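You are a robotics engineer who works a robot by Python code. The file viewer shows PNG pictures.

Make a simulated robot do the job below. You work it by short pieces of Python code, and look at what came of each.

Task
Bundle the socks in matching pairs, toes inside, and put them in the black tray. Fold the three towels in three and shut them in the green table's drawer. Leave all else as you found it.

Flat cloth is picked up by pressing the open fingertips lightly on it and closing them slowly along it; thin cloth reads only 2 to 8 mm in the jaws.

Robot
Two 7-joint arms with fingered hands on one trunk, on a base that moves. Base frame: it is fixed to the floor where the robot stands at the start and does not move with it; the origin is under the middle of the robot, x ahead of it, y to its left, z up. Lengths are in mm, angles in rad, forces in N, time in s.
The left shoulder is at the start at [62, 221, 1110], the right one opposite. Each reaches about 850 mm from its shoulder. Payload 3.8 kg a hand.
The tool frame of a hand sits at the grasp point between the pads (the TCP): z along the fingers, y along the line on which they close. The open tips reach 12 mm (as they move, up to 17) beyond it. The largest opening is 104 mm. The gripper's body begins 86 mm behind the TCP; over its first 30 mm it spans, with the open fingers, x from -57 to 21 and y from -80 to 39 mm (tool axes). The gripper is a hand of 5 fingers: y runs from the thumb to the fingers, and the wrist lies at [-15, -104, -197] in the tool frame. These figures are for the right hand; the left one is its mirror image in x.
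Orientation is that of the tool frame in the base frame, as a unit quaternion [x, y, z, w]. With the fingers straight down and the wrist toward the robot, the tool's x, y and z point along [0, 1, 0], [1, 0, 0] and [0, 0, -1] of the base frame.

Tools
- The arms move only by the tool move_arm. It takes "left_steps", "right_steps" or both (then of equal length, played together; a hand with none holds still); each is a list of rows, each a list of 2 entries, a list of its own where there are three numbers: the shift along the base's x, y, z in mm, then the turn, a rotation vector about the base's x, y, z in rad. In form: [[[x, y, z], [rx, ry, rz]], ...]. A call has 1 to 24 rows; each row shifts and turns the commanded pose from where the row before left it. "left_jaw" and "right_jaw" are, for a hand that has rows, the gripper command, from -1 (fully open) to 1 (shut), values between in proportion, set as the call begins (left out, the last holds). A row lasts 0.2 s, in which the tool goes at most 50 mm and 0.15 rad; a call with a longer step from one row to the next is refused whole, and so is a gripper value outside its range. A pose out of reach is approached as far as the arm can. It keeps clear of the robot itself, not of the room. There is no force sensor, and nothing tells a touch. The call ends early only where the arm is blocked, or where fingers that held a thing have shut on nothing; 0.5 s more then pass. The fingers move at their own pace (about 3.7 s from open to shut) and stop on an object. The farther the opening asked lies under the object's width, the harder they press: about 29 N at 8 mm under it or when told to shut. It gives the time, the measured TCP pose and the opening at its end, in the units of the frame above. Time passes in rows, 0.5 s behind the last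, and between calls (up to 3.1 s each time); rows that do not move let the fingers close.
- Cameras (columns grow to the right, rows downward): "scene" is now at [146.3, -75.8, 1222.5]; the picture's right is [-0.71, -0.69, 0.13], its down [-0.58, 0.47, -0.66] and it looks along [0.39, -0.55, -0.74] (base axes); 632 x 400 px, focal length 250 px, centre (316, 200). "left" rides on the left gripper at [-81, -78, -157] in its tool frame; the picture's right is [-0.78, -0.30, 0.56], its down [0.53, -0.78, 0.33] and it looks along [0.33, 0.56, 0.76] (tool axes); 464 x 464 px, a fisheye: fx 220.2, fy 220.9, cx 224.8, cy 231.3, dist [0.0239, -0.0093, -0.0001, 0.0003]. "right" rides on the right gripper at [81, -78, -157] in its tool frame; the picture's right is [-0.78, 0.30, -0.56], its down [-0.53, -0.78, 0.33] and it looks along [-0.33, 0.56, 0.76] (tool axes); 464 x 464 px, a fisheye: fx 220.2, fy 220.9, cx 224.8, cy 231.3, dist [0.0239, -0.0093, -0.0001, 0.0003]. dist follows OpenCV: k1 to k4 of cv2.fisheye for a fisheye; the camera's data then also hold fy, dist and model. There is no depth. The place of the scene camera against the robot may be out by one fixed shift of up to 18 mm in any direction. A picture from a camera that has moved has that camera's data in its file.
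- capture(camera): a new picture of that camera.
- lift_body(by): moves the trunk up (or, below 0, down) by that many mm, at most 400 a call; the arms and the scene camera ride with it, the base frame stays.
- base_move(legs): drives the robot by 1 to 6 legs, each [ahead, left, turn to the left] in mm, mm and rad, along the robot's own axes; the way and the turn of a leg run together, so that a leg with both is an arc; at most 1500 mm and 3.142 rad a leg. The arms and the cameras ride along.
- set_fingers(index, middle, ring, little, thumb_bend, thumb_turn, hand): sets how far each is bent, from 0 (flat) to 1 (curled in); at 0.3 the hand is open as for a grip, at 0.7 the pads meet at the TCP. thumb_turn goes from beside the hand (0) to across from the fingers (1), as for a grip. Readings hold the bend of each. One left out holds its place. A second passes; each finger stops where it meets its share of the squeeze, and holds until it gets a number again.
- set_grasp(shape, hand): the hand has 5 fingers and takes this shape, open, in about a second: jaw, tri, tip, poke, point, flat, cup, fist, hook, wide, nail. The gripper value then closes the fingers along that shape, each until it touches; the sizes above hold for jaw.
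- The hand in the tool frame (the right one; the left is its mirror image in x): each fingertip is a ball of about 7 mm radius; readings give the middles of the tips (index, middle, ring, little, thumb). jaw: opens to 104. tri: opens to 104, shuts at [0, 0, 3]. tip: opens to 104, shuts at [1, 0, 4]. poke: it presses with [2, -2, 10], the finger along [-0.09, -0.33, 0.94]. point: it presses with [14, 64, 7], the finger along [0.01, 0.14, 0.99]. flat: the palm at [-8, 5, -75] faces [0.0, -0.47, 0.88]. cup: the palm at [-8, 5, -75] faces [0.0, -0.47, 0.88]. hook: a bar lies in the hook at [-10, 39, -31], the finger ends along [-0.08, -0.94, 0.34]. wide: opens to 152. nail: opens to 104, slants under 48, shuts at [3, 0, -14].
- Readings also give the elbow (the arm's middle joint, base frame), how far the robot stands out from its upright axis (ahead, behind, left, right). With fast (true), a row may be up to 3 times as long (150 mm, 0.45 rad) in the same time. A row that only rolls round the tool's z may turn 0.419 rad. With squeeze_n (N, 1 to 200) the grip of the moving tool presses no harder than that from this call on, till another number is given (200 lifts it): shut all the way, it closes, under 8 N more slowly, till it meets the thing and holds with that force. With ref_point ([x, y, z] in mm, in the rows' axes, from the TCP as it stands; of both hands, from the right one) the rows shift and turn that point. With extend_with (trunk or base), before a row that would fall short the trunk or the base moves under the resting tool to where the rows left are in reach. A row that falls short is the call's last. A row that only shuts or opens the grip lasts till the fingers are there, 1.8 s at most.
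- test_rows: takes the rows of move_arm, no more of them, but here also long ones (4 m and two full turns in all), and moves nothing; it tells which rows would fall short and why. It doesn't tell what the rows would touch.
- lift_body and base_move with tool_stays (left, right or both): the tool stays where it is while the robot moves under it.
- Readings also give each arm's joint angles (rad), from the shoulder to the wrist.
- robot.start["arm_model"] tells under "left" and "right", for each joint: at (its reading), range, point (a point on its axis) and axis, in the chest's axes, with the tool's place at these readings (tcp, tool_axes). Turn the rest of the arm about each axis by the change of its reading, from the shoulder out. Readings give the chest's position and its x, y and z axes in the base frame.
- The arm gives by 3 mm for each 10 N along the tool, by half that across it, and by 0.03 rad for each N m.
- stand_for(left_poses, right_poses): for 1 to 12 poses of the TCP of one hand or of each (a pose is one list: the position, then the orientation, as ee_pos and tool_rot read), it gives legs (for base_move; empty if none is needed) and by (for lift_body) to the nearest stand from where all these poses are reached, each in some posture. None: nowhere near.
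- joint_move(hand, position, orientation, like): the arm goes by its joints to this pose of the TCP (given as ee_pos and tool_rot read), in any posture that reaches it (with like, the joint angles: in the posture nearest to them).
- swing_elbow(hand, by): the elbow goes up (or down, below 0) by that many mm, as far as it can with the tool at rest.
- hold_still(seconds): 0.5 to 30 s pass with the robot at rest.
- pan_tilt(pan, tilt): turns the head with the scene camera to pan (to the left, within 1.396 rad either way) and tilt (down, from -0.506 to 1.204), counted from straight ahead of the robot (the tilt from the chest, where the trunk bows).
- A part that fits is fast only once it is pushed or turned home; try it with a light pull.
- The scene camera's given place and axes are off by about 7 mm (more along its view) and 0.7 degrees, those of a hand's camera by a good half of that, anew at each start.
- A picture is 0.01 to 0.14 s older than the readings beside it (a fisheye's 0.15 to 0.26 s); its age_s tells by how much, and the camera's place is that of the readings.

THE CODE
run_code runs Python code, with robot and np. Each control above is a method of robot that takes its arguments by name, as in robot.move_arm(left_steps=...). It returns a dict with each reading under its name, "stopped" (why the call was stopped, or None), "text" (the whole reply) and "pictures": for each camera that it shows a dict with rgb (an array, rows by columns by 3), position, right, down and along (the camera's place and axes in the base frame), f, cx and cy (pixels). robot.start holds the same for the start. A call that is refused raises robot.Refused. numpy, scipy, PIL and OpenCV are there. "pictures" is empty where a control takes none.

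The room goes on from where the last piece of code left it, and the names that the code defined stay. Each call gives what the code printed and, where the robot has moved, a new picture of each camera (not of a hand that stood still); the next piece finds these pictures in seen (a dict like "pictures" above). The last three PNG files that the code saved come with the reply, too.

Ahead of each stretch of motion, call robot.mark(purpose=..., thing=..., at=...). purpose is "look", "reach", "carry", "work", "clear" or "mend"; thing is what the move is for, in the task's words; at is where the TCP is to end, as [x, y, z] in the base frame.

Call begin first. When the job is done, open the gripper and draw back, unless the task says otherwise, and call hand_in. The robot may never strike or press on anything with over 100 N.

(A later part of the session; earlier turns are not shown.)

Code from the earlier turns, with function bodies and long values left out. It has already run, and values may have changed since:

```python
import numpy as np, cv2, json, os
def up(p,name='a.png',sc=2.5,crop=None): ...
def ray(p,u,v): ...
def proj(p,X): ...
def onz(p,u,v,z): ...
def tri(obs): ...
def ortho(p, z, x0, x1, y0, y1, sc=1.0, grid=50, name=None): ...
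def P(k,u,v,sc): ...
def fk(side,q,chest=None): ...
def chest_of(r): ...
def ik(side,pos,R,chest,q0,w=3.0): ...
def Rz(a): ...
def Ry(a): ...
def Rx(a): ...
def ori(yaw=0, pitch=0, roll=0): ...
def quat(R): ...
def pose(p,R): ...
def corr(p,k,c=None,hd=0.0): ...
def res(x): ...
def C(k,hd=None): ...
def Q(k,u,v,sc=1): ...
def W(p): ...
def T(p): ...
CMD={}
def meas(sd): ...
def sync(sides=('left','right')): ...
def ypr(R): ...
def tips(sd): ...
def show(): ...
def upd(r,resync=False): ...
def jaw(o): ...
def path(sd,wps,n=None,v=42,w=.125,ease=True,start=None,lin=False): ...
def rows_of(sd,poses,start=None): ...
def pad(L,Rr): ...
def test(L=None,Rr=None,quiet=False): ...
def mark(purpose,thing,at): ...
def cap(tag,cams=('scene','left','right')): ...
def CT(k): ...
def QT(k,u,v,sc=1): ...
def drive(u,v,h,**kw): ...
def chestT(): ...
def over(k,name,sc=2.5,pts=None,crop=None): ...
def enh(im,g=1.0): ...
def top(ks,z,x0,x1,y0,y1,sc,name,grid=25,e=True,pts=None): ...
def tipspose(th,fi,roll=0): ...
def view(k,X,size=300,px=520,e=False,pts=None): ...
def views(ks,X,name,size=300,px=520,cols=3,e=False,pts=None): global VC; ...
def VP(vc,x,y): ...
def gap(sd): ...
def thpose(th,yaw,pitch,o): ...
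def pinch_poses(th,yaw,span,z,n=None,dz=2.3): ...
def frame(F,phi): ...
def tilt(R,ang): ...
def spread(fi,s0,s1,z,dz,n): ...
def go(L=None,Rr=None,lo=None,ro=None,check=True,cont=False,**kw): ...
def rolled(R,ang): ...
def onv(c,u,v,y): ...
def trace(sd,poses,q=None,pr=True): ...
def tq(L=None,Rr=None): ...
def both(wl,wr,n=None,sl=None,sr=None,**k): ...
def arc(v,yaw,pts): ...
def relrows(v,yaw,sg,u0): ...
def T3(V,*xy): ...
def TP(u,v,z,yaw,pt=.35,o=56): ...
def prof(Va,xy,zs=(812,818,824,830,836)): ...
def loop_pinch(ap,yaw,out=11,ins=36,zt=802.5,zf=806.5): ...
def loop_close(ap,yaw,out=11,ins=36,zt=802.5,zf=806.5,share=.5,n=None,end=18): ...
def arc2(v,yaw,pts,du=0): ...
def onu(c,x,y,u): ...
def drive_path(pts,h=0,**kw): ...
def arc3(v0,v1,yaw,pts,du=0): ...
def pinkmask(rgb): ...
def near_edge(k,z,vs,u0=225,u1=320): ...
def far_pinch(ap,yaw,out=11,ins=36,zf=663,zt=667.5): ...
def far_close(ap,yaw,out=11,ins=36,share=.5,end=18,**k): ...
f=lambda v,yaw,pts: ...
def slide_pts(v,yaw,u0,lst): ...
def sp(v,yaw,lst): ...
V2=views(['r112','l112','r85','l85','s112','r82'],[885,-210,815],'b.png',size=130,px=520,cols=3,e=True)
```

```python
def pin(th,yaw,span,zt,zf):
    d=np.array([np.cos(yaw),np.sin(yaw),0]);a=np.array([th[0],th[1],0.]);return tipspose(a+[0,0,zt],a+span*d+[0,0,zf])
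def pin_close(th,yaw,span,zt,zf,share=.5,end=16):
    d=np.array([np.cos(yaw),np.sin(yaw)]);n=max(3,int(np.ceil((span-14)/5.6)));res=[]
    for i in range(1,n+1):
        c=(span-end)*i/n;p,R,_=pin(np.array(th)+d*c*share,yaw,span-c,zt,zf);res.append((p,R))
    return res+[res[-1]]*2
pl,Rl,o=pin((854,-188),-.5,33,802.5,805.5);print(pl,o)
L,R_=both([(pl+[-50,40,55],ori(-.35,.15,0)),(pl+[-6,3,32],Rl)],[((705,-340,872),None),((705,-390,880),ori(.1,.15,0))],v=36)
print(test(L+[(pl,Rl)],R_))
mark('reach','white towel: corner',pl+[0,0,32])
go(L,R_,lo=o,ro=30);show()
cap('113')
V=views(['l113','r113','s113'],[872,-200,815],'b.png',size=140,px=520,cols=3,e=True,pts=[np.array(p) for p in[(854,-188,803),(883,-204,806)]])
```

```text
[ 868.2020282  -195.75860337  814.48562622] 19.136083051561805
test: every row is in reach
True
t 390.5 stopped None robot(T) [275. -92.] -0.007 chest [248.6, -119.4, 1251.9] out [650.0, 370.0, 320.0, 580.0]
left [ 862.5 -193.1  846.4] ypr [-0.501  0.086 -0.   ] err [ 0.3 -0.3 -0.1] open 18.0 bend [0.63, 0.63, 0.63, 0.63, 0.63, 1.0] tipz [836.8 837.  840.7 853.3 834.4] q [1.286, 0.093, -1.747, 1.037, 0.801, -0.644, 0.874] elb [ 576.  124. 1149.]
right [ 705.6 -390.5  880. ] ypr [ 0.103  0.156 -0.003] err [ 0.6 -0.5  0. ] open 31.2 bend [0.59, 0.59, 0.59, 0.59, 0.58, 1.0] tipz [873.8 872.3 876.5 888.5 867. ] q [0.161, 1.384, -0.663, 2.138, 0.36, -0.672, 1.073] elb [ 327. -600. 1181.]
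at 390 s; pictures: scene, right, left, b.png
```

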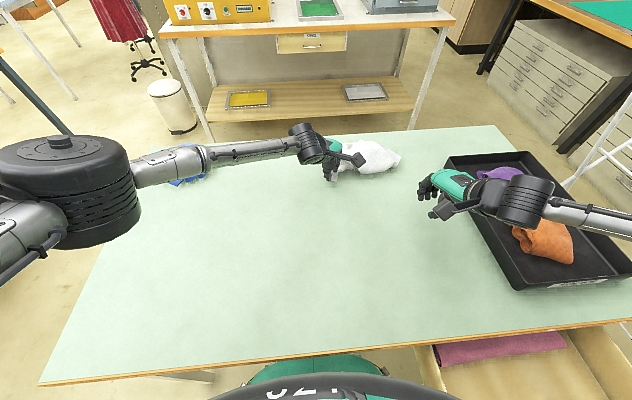

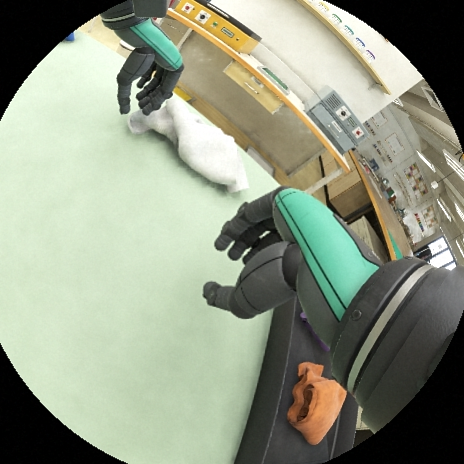

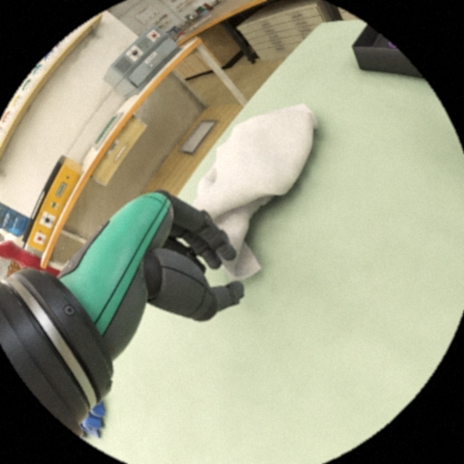

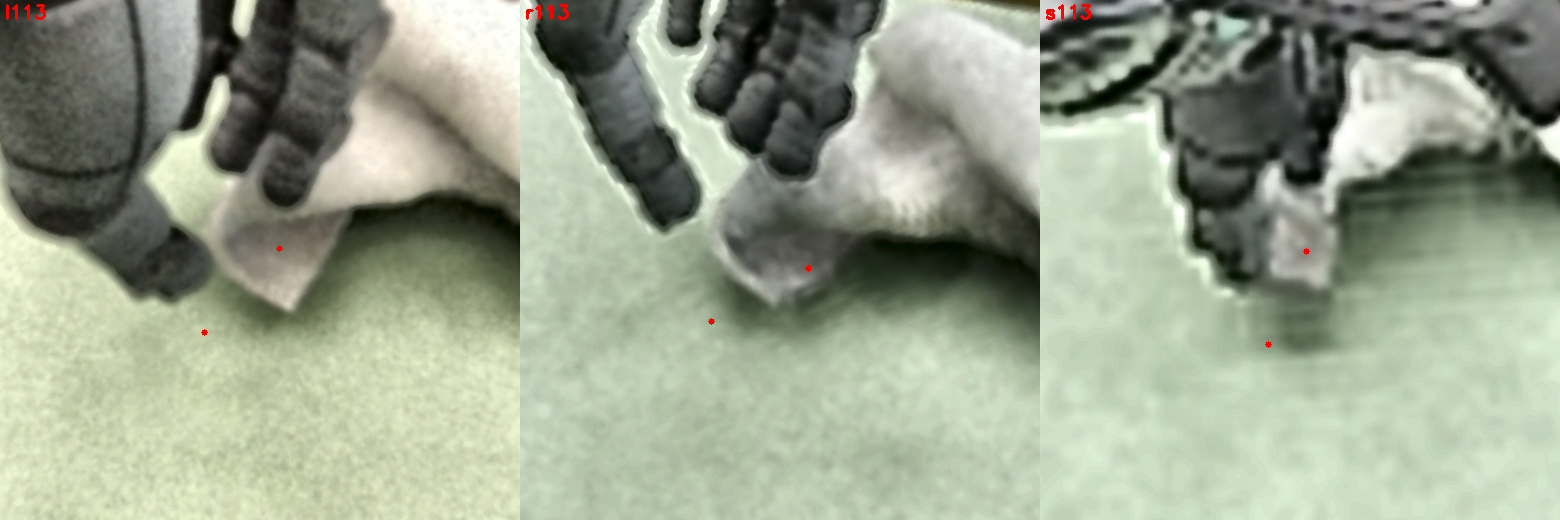

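```python
print(T3(V,(292,308),(778,303),(1328,290)))
th=(856,-189)
pl,Rl,o=pin(th,-.5,33,802.5,805.5)
mark('reach','white towel: corner',pl)
go(path('left',[(pl+[-6,2,14],Rl),(pl,Rl)],n=4,ease=False),None);show()
go(pin_close(th,-.5,33,802.5,805.5,share=.6),None,lo=0);show();print(gap('left'))
cap('114')
V=views(['l114','r114','s114'],[872,-200,815],'b.png',size=140,px=520,cols=3,e=True)
```

```text
(array([ 860.1, -207.2,  811.9]), [3.4, 2.5, 2.3])
t 391.7 stopped None robot(T) [275. -92.] -0.007 chest [248.2, -119.2, 1251.9] out [660.0, 370.0, 320.0, 580.0]
left [ 870.2 -197.2  816. ] ypr [-0.498  0.089  0.001] err [-0.  -0.5  1.5] open 18.2 bend [0.63, 0.65, 0.63, 0.63, 0.63, 1.0] tipz [806.4 806.6 810.4 823.  803.9] q [1.222, 0.009, -1.749, 0.859, 0.819, -0.565, 0.81] elb [ 568.   99. 1133.]
right [ 705.2 -390.2  880.1] ypr [ 0.103  0.156 -0.003] err [ 0.2 -0.2  0.1] open 31.2 bend [0.59, 0.59, 0.59, 0.59, 0.58, 1.0] tipz [873.9 872.4 876.6 888.6 867.1] q [0.161, 1.382, -0.663, 2.138, 0.36, -0.674, 1.073] elb [ 327. -599. 1181.]
t 393.4 stopped None robot(T) [275. -92.] -0.007 chest [248.1, -119.3, 1251.9] out [640.0, 370.0, 320.0, 580.0]
left [ 871.8 -198.3  816.6] ypr [-0.502  0.185 -0.002] err [ 0.4 -0.9  2.2] open 0.0 bend [0.71, 0.71, 0.72, 0.72, 0.7, 1.0] tipz [806.5 807.5 808.3 821.9 809.9] q [1.19, 0.061, -1.733, 0.941, 0.581, -0.522, 0.995] elb [ 565.  114. 1124.]
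right [ 705.2 -390.3  880. ] ypr [ 0.103  0.156 -0.003] err [ 0.2 -0.3  0. ] open 31.2 bend [0.59, 0.59, 0.59, 0.59, 0.58, 1.0] tipz [873.8 872.3 876.5 888.5 867. ] q [0.161, 1.382, -0.663, 2.138, 0.36, -0.674, 1.073] elb [ 327. -599. 1181.]
-6.8
at 393 s; pictures: scene, left, b.png
```

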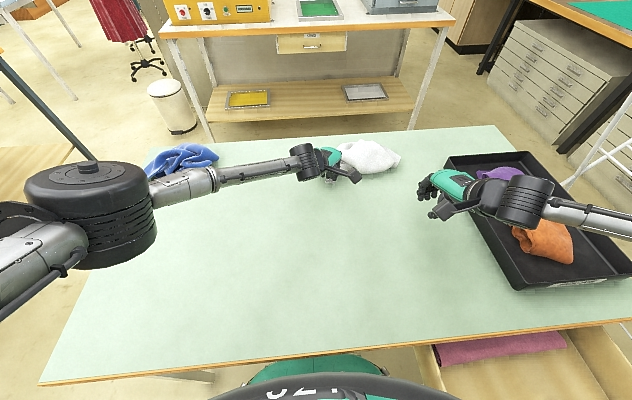

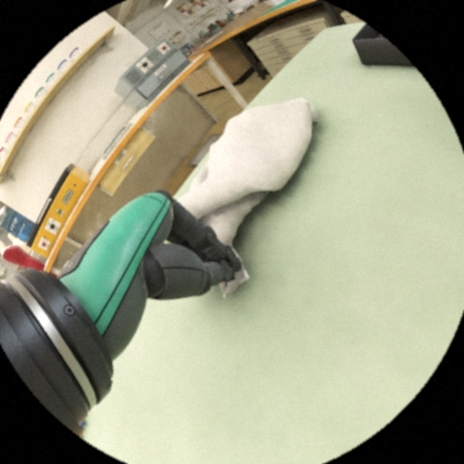

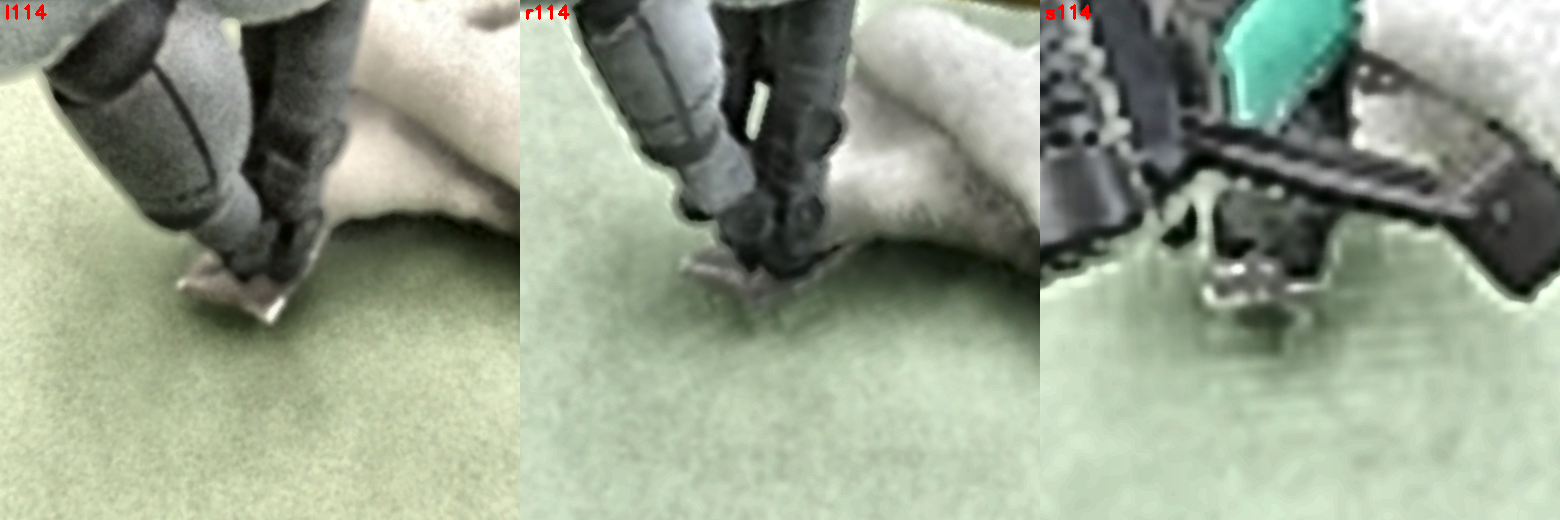

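```python
p,R=CMD['left']
mark('work','white towel: draw it open',[690,-60,p[2]])
go(path('left',[(p+[-180,125,0.3],ori(-.6,.1,0))],v=28),None);show()
cap('115')
top(['s115'],806,620,1090,-460,60,1.9,'a.png',grid=50,e=True)
V=views(['l115','r115'],[810,-190,815],'b.png',size=450,px=760,cols=2,e=True)
```

```text
t 395.8 stopped None robot(T) [275. -92.] -0.007 chest [248.4, -119.2, 1251.2] out [490.0, 370.0, 460.0, 580.0]
left [692.4 -73.5 817.1] ypr [-0.599  0.104  0.   ] err [ 1.  -1.1  2.4] open 0.0 bend [0.71, 0.72, 0.72, 0.72, 0.7, 1.0] tipz [806.9 807.9 809.  822.5 810.4] q [1.131, 0.726, -1.796, 1.923, 0.267, -0.763, 1.182] elb [ 508.  298. 1132.]
right [ 705.2 -390.2  880.1] ypr [ 0.103  0.156 -0.003] err [ 0.2 -0.2  0.1] open 31.2 bend [0.59, 0.59, 0.59, 0.59, 0.58, 1.0] tipz [873.9 872.4 876.6 888.6 867.1] q [0.161, 1.386, -0.663, 2.142, 0.361, -0.674, 1.073] elb [ 327. -599. 1181.]
at 396 s; pictures: scene, left, a.png, b.png
```

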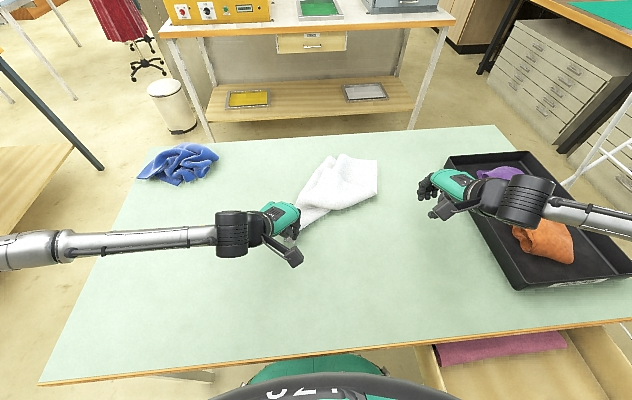

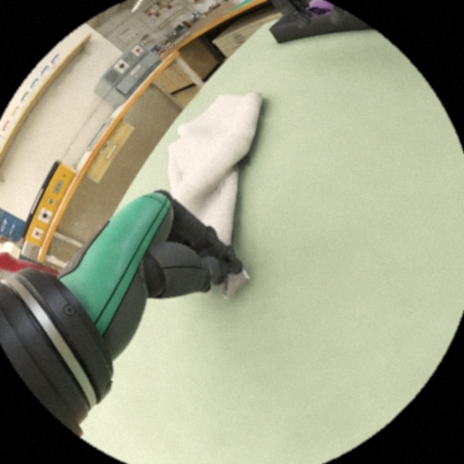

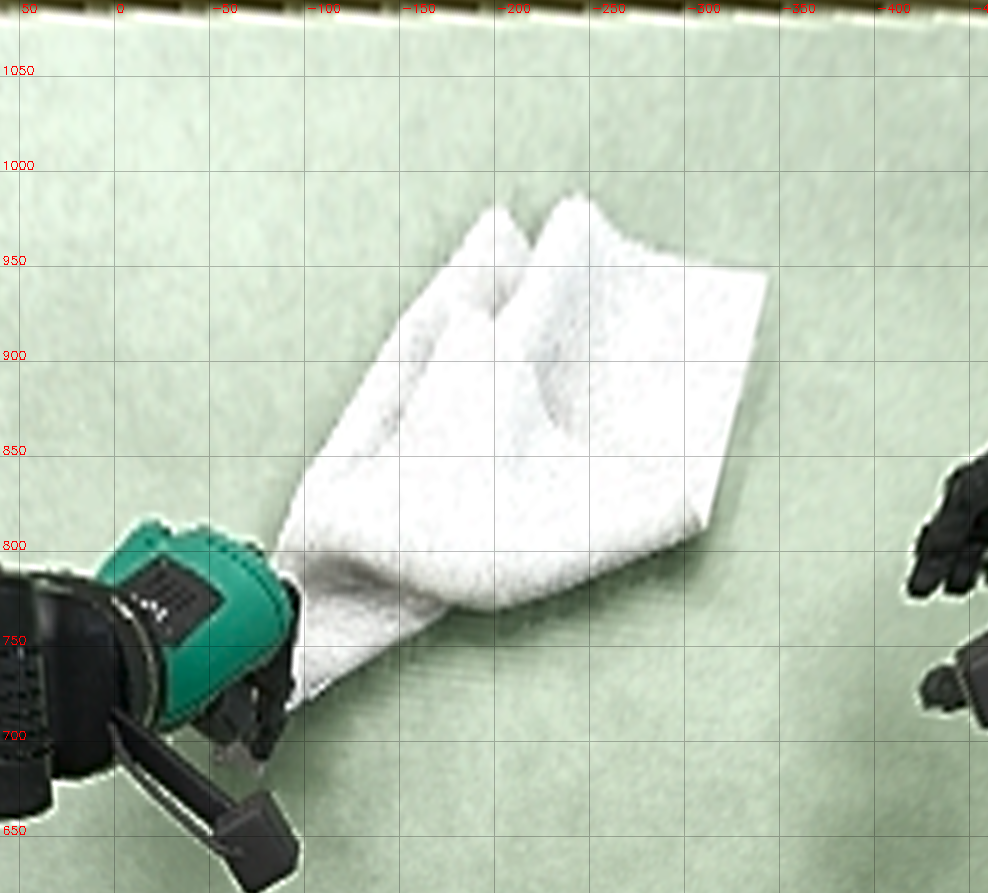

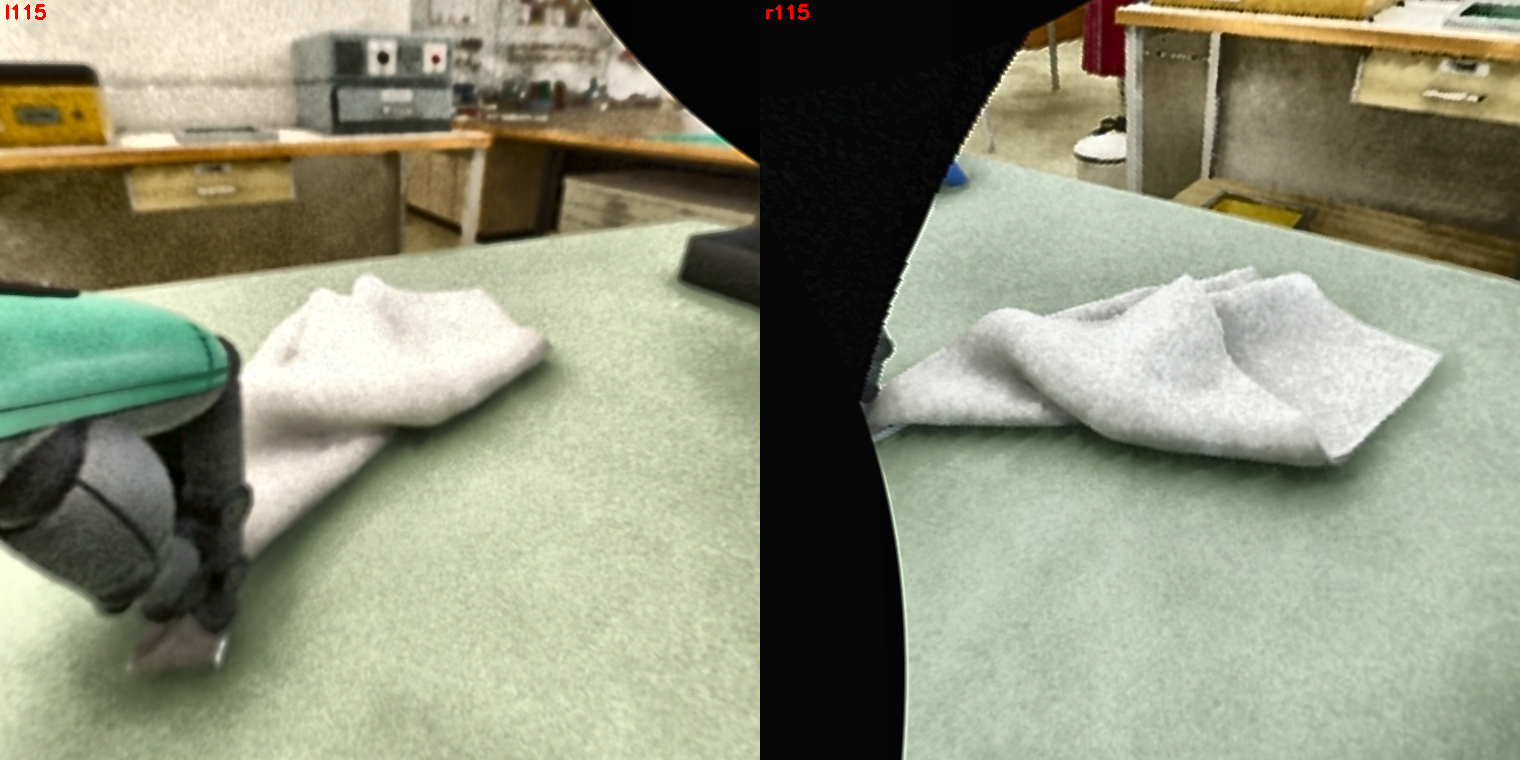

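```python
p,R=CMD['left']
pl,Rl,o=pin((682,-70),-.6,56,801.5,804)
L=path('left',[(p+[0,0,14],None),(pl+[0,0,26],Rl)],n=7)
R_=path('right',[((770,-345,905),ori(.3,.1,0)),((850,-290,915),ori(.55,0.05,0))],n=7)
print(test(L,R_))
mark('reach','white towel: corners',pl+[0,0,26])
go(L[:2],R_[:2]);go(L[2:],R_[2:],lo=o,ro=30);show()
cap('116')
V=views(['l116','r116','s116'],[705,-85,810],'a.png',size=160,px=520,cols=3,e=True)
V2=views(['l116','r116','s116'],[930,-210,820],'b.png',size=260,px=520,cols=3,e=True)
```

```text
test: every row is in reach
True
t 398.4 stopped None robot(T) [275. -92.] -0.007 chest [248.3, -119.6, 1252.4] out [640.0, 370.0, 450.0, 490.0]
left [705.  -86.7 839.9] ypr [-0.598  0.045  0.001] err [ 0.  -1.   0.7] open 41.3 bend [0.54, 0.54, 0.54, 0.54, 0.54, 1.0] tipz [830.  829.8 834.4 846.3 828.9] q [1.232, 0.663, -1.806, 1.895, 0.461, -0.812, 1.107] elb [ 527.  283. 1151.]
right [ 850.1 -290.   915.4] ypr [0.55  0.048 0.002] err [0.1 0.  0.4] open 31.2 bend [0.59, 0.59, 0.59, 0.59, 0.58, 1.0] tipz [906.9 905.3 909.5 921.2 904.9] q [0.81, 0.78, -0.843, 1.538, 1.047, -0.937, -0.03] elb [ 465. -505. 1103.]
at 398 s; pictures: scene, right, left, a.png, b.png
```

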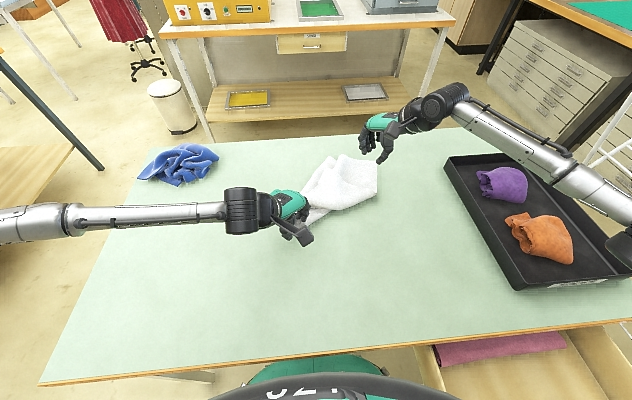

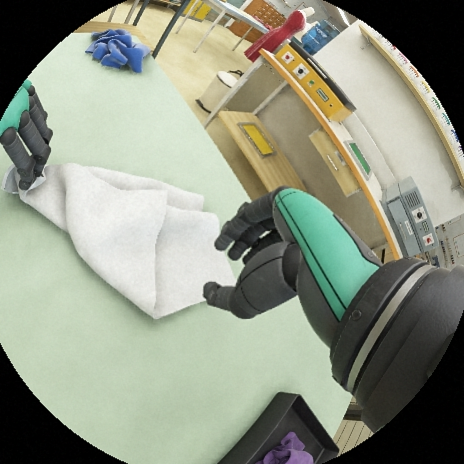

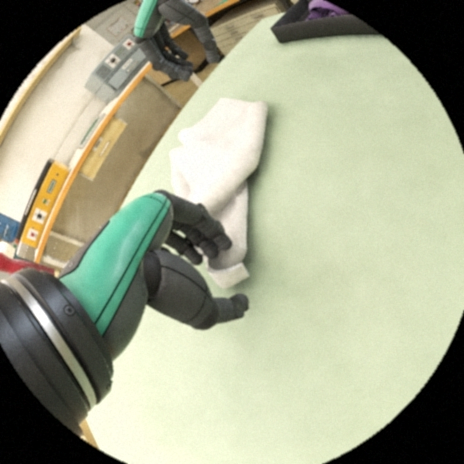

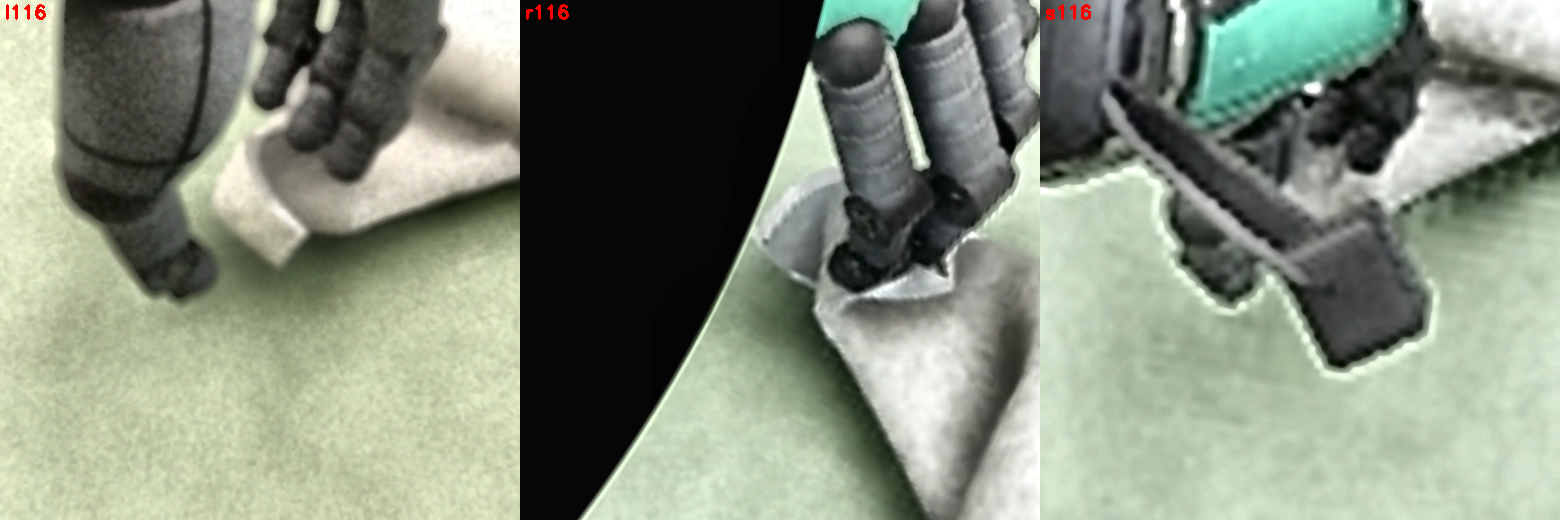

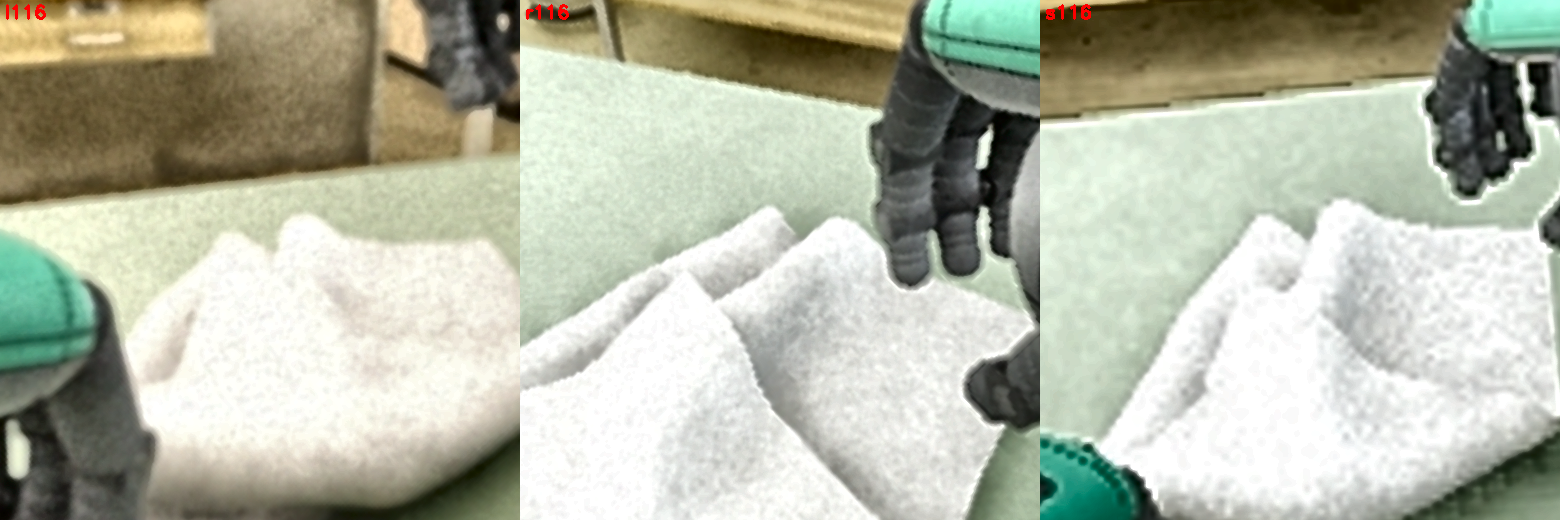

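```python
V3=views(['r115','r116','s116','l116','r113','s115'],[850,-195,830],'a.png',size=260,px=520,cols=3,e=True)
V4=views(['r116'],[820,-180,825],'b.png',size=380,px=1000,cols=1,e=True)
print('K tip',T3(V,(278,268),(757,228)),T3(V,(308,233),(800,275)),T3(V,(215,200),(790,185)))
for z in(803,810,818,826): print(z,[onz(*VP(V,*xy),z).round(0) for xy in((278,268),(308,233),(215,200),(255,140),(340,233))])
```

```text
K tip (array([696.4, -89.8, 826.1]), [3.8, 3.8]) (array([712.1, -97.7, 819.6]), [1.3, 1.3]) (array([707. , -72.5, 832.9]), [1.2, 1.2])
803 [array([707., -91., 803.]), array([722., -98., 803.]), array([730., -65., 803.]), array([759., -73., 803.]), array([ 724., -108.,  803.])]
810 [array([703., -91., 810.]), array([718., -98., 810.]), array([725., -66., 810.]), array([753., -74., 810.]), array([ 719., -108.,  810.])]
818 [array([698., -92., 818.]), array([712., -99., 818.]), array([719., -68., 818.]), array([746., -76., 818.]), array([ 714., -108.,  818.])]
826 [array([693., -92., 826.]), array([707., -99., 826.]), array([713., -70., 826.]), array([738., -77., 826.]), array([ 708., -108.,  826.])]
at 398 s; pictures: a.png, b.png
```

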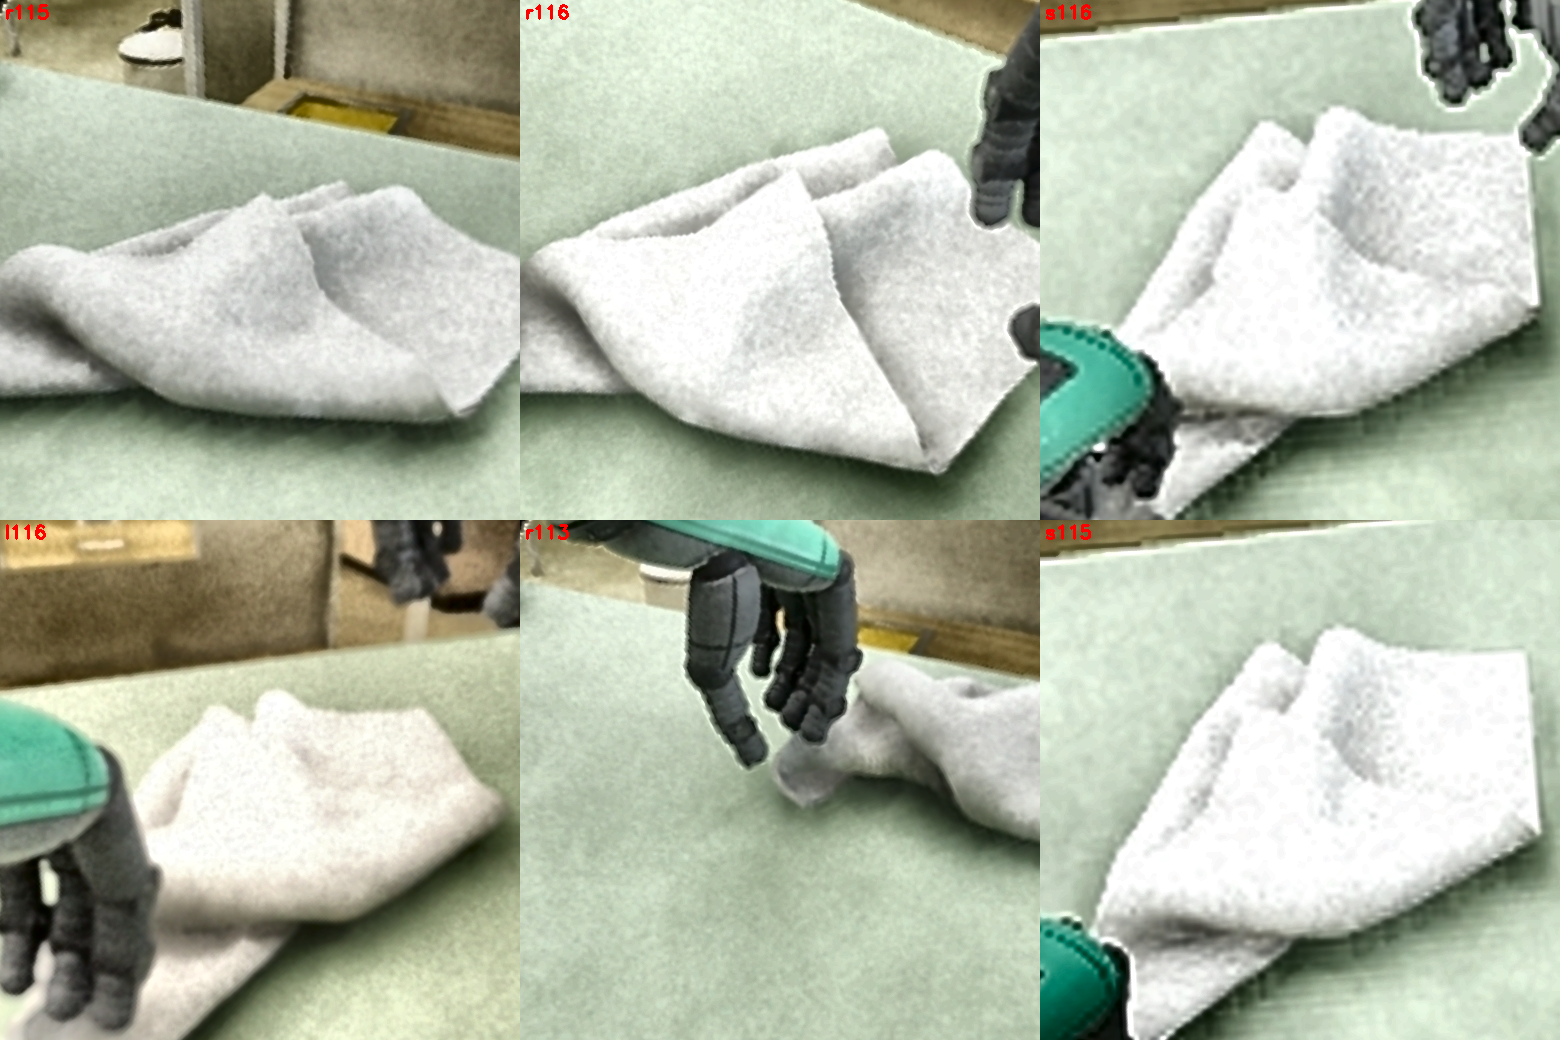

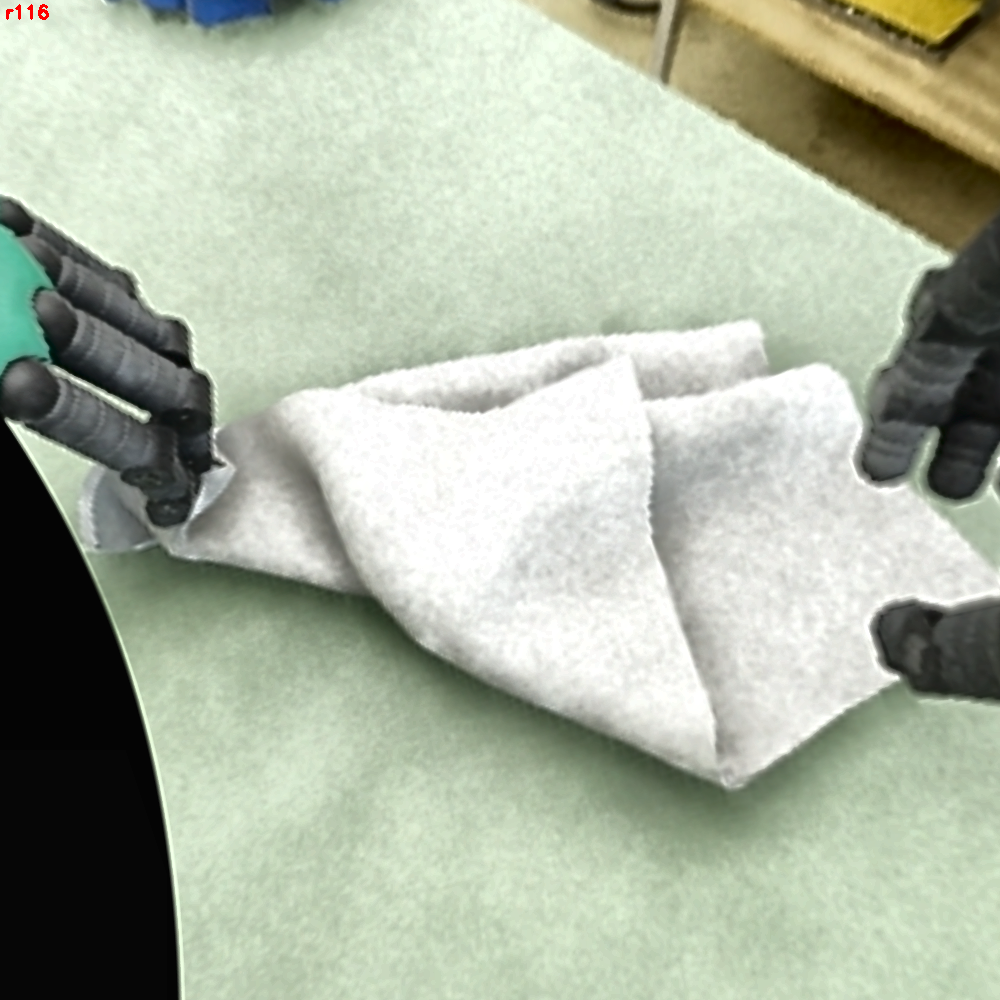

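```python
print('Q',T3(V3,(265,193),(793,168)),T3(V3,(265,193),(793,168),(1245,190)))
print('Q right edge a',T3(V3,(298,232),(828,232)),'b',T3(V3,(320,290),(838,300)))
print('Q left edge',T3(V3,(190,240),(703,230)))
print('ridge end L',T3(V3,(345,182),(882,128),(1268,122),(215,705)))
print('ridge end R',T3(V3,(400,187),(935,152),(1338,108),(275,690)))
print('fold left',T3(V3,(35,247),(548,248)))
print('fold right',T3(V3,(458,418),(935,472),(1537,307)))
```

```text
Q (array([ 896.3, -175.2,  840.2]), [0.6, 0.6]) (array([ 895.8, -175.2,  839.8]), [0.9, 0.7, 1.1])
Q right edge a (array([ 872.2, -207.9,  837.2]), [1.6, 1.6]) b (array([ 849. , -229. ,  822.7]), [0.6, 0.6])
Q left edge (array([ 841.6, -157.6,  836.5]), [2.2, 2.2])
ridge end L (array([ 959.6, -199.7,  824.3]), [1.7, 2.4, 1.4, 2.4])
ridge end R (array([ 949.5, -236.6,  834.8]), [2.1, 3.6, 2.5, 3.4])
fold left (array([ 789.4, -106.8,  848.3]), [1.2, 1.2])
fold right (array([ 802.9, -305.7,  818. ]), [2.5, 2.0, 3.2])
at 398 s; pictures: none, as the robot has not moved
```

```python
def fpose(fi,yaw,pitch,o):
    d=Rz(yaw)@np.array([np.cos(pitch),0,np.sin(pitch)])*(o+14)
    p,R,_=tipspose(np.array(fi,float)-d,fi);return p,R
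thK=(698,-72)
pl,Rl,o=pin(thK,-.6,38,803.5,807)
wr=[fpose((905,-200,880),.35,-.2,36),fpose((914,-171,850),.3,-.3,36),fpose((912,-171,831),.3,-.3,36)]
L,R_=both([(pl+[0,0,24],Rl),(pl+[0,0,20],Rl),(pl,Rl)],wr,v=26)
print(test(L,R_))
mark('reach','white towel: corners',wr[-1][0])
go(L,R_,lo=o,ro=36);show()
cap('117')
V=views(['l117','r117','s117'],[712,-82,812],'a.png',size=140,px=520,cols=3,e=True)
V2=views(['l117','r117','s117'],[895,-175,838],'b.png',size=140,px=520,cols=3,e=True)
```

```text
test: every row is in reach
True
t 400.6 stopped None robot(T) [275. -92.] -0.007 chest [248.0, -119.1, 1252.5] out [690.0, 370.0, 450.0, 340.0]
left [714.2 -83.5 819.2] ypr [-0.601  0.096 -0.003] err [ 0.8 -0.9  3.5] open 15.8 bend [0.66, 0.65, 0.67, 0.68, 0.64, 1.0] tipz [810.7 810.1 813.  824.7 807.5] q [1.162, 0.665, -1.792, 1.834, 0.347, -0.737, 1.14] elb [ 521.  283. 1136.]
right [ 890.  -176.8  849.1] ypr [ 0.302 -0.298  0.   ] err [-0.2  1.   0.4] open 36.5 bend [0.56, 0.56, 0.56, 0.56, 0.57, 1.0] tipz [831.1 830.8 834.4 846.  846.5] q [1.093, 0.155, -1.028, 0.766, 0.829, -1.138, 0.209] elb [ 558. -337. 1117.]
at 401 s; pictures: scene, right, left, a.png, b.png
```

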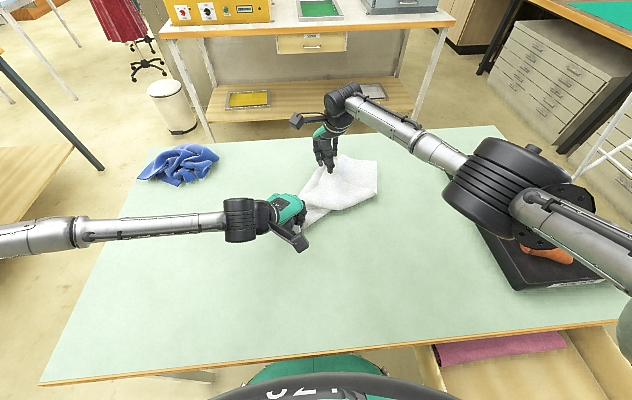

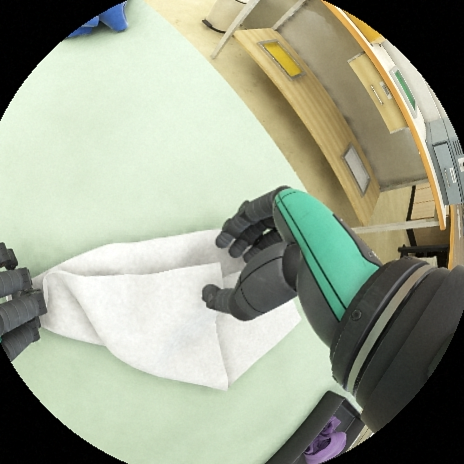

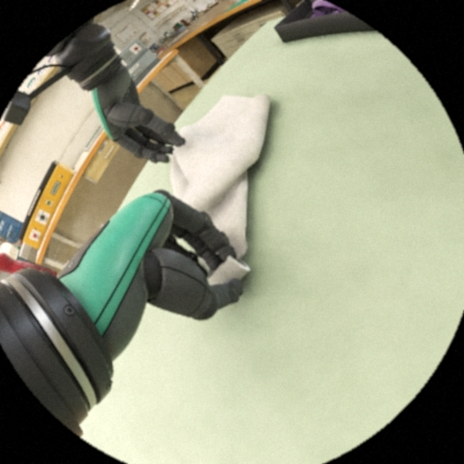

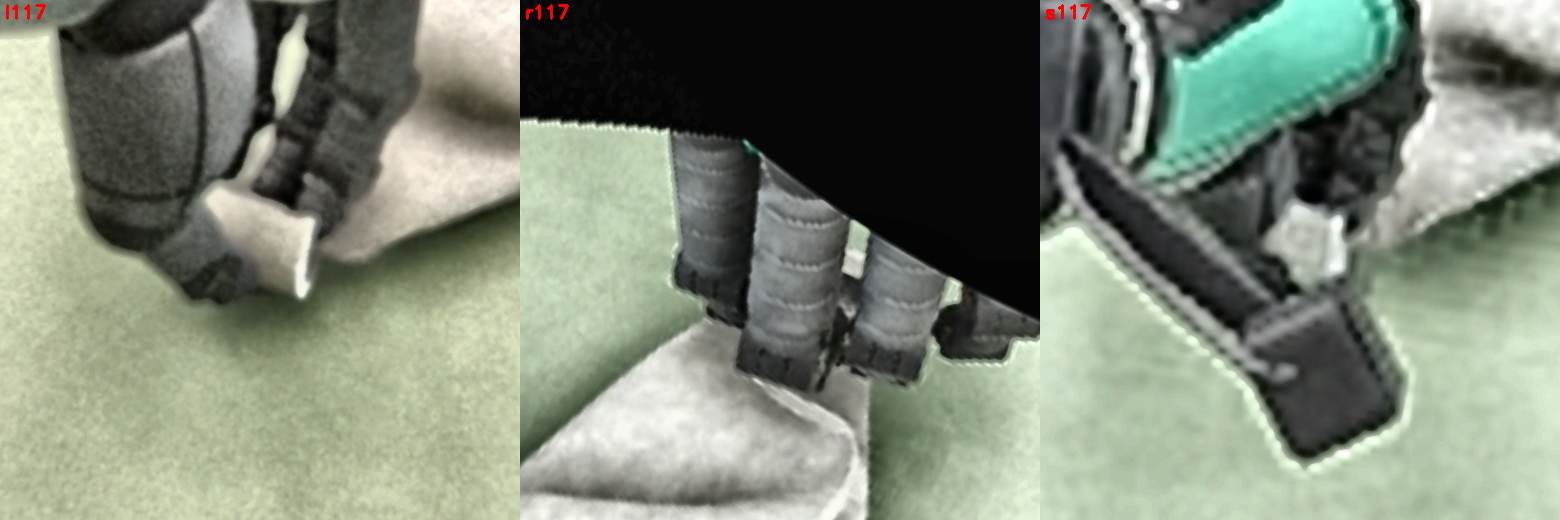

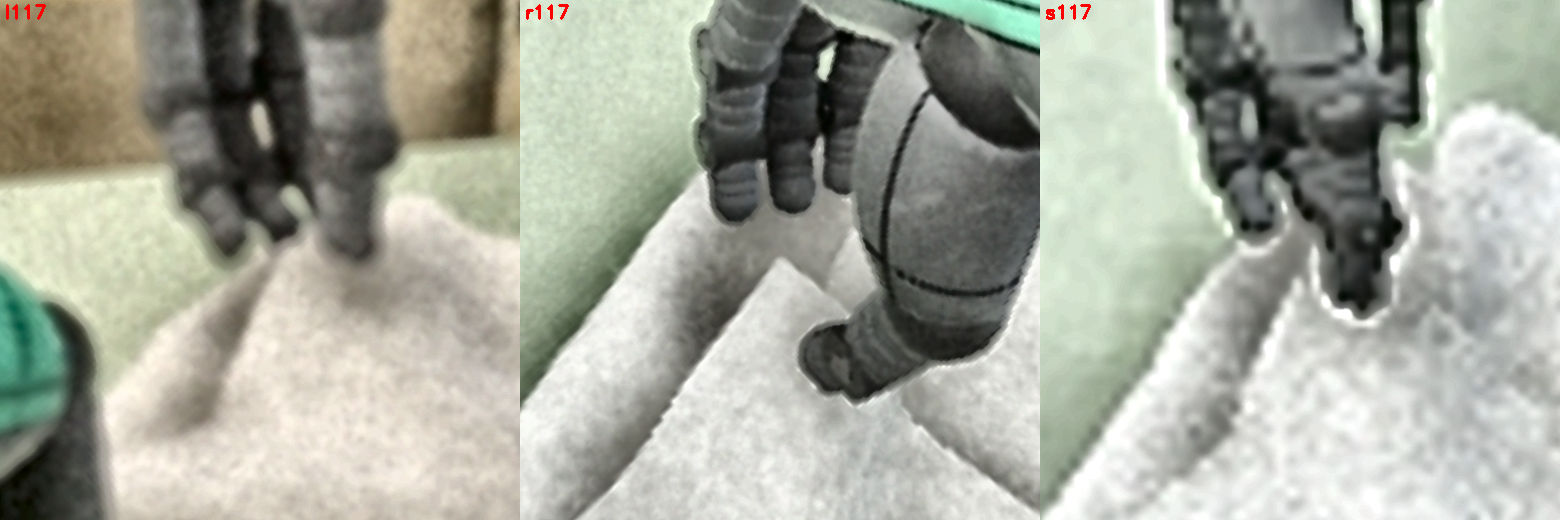

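```python
p,R=CMD['left']
R_=path('right',[fpose((906,-174,829),.3,-.3,36),fpose((888,-180,829),.3,-.3,36)],n=5,ease=False)
L=[(p+[1,-1,min(3,1+i)],R) for i in range(5)]
go(L,R_,lo=0,ro=36);show();print(gap('left'))
cap('118')
V2=views(['l118','r118','s118'],[885,-178,838],'b.png',size=140,px=520,cols=3,e=True)
```

```text
t 402.1 stopped None robot(T) [275. -92.] -0.007 chest [248.3, -119.2, 1252.4] out [660.0, 370.0, 450.0, 360.0]
left [715.  -83.5 819.3] ypr [-0.599  0.094 -0.002] err [0.6 0.1 0.6] open 4.1 bend [0.69, 0.7, 0.71, 0.71, 0.69, 1.0] tipz [810.1 809.3 811.9 824.5 811.3] q [1.162, 0.665, -1.791, 1.834, 0.351, -0.74, 1.138] elb [ 521.  283. 1136.]
right [ 865.9 -186.   846.1] ypr [ 0.3   -0.298  0.   ] err [-0.3  0.7 -0.6] open 36.5 bend [0.56, 0.56, 0.56, 0.56, 0.57, 1.0] tipz [828.1 827.8 831.4 843.  843.5] q [1.018, 0.271, -1.03, 0.995, 0.805, -1.187, 0.295] elb [ 544. -371. 1100.]
10.9
at 402 s; pictures: scene, right, left, b.png
```

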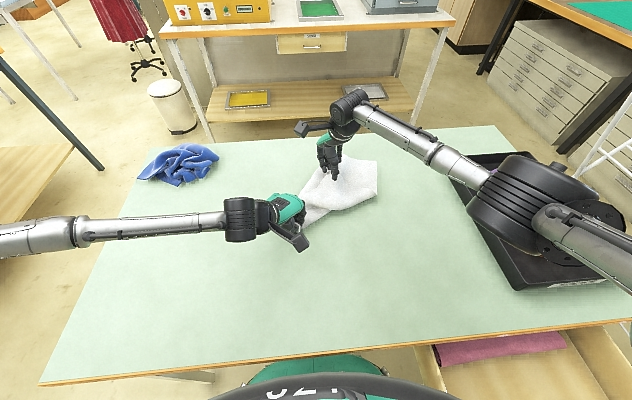

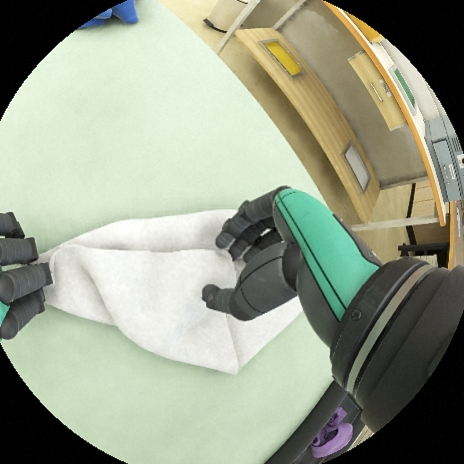

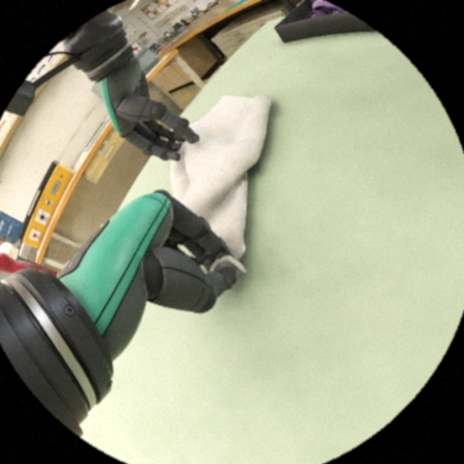

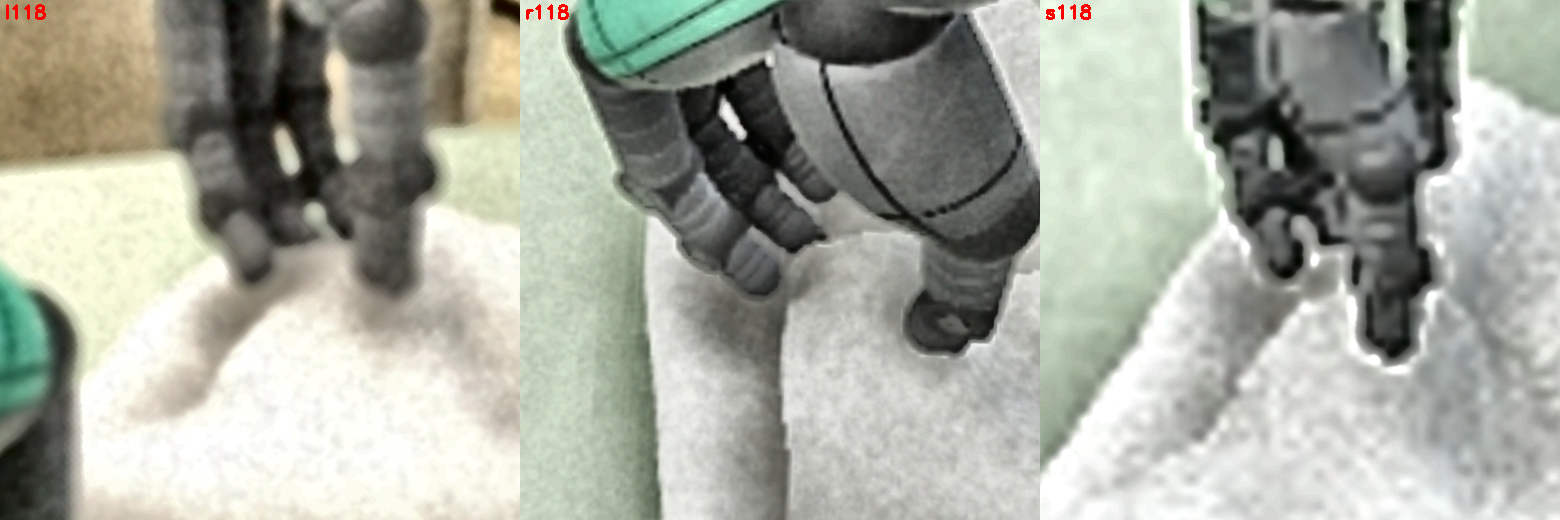

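```python
d=np.array([np.cos(.3),np.sin(.3),0]);fi=np.array([888,-180,827.]);
def thfi(span,zt,fi): 
    th=fi-span*d;th[2]=zt;p,R,_=tipspose(th,fi);return p,R
cr=[thfi(48,834,fi),thfi(44,831,fi)]+[thfi(44-4.7*i,831-.2*i,fi-d*1.5*i) for i in range(1,7)]
mark('reach','white towel: corner',cr[-1][0])
go(None,cr[:1],ro=36)
go(None,cr[1:]+[cr[-1]]*2,ro=0);show();print(gap('left'),gap('right'))
p,R=CMD['right']
go(None,path('right',[(p+[-10,-4,30],None),(p+[-32,-14,55],ori(.3,0,0))],v=22));show();print(gap('left'),gap('right'))
cap('119')
V2=views(['l119','r119','s119'],[835,-190,860],'b.png',size=260,px=520,cols=3,e=True)
```

```text
Traceback (most recent call last):
  File "code155", line 6, in <module>
    go(None,cr[:1],ro=36)
    ~~^^^^^^^^^^^^^^^^^^^
  File "code73", line 13, in go
    r=robot.move_arm(**a);upd(r)
Refused: row 1 steps farther than a row can; nothing moved
at 402 s; pictures: scene
```

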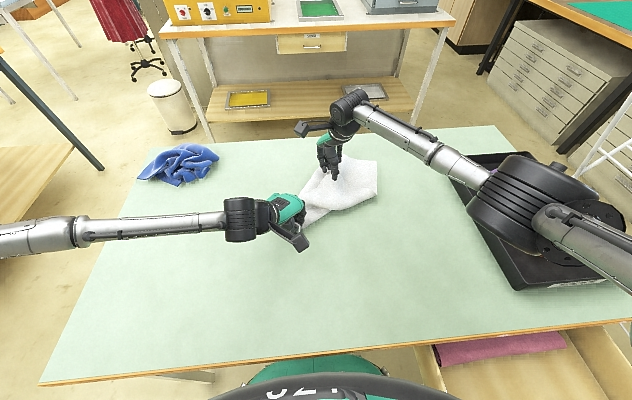

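```python
go(None,path('right',[cr[0]],n=2),ro=36)
go(None,cr[1:]+[cr[-1]]*2,ro=0);show();print(gap('left'),gap('right'))
p,R=CMD['right']
go(None,path('right',[(p+[-10,-4,30],None),(p+[-32,-14,55],ori(.3,0,0))],v=22));show();print(gap('left'),gap('right'))
cap('119')
V2=views(['l119','r119','s119'],[835,-190,860],'b.png',size=260,px=520,cols=3,e=True)
```

```text
t 405.4 stopped None robot(T) [275. -92.] -0.007 chest [248.4, -119.4, 1252.4] out [660.0, 370.0, 450.0, 370.0]
left [714.8 -83.9 819.1] ypr [-0.599  0.092 -0.001] err [ 0.4 -0.4  0.4] open 1.7 bend [0.68, 0.71, 0.71, 0.71, 0.71, 1.0] tipz [809.5 810.2 811.5 824.4 811.1] q [1.162, 0.663, -1.791, 1.834, 0.351, -0.738, 1.136] elb [ 521.  283. 1136.]
right [ 872.9 -184.3  839.1] ypr [ 0.301 -0.171 -0.003] err [0.5 0.5 0.3] open 0.0 bend [0.68, 0.71, 0.72, 0.72, 0.7, 1.0] tipz [826.9 827.  831.6 843.9 829.5] q [0.951, 0.33, -1.025, 1.105, 0.728, -1.072, 0.356] elb [ 530. -387. 1087.]
10.3 14.1
t 406.9 stopped None robot(T) [275. -92.] -0.007 chest [248.4, -119.2, 1251.5] out [610.0, 370.0, 450.0, 440.0]
left [714.8 -83.8 819.1] ypr [-0.599  0.092 -0.001] err [ 0.3 -0.3  0.4] open 1.7 bend [0.68, 0.71, 0.71, 0.71, 0.71, 1.0] tipz [809.5 810.2 811.5 824.4 811.1] q [1.164, 0.665, -1.791, 1.838, 0.353, -0.74, 1.136] elb [ 521.  283. 1135.]
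right [ 840.8 -198.1  894. ] ypr [ 0.296 -0.003  0.   ] err [0.4 0.8 0.2] open 0.0 bend [0.7, 0.71, 0.72, 0.72, 0.7, 1.0] tipz [883.2 881.1 886.5 899.2 886.3] q [0.862, 0.581, -1.002, 1.571, 0.637, -1.08, 0.552] elb [ 495. -456. 1085.]
10.3 1.1
at 407 s; pictures: scene, right, b.png
```

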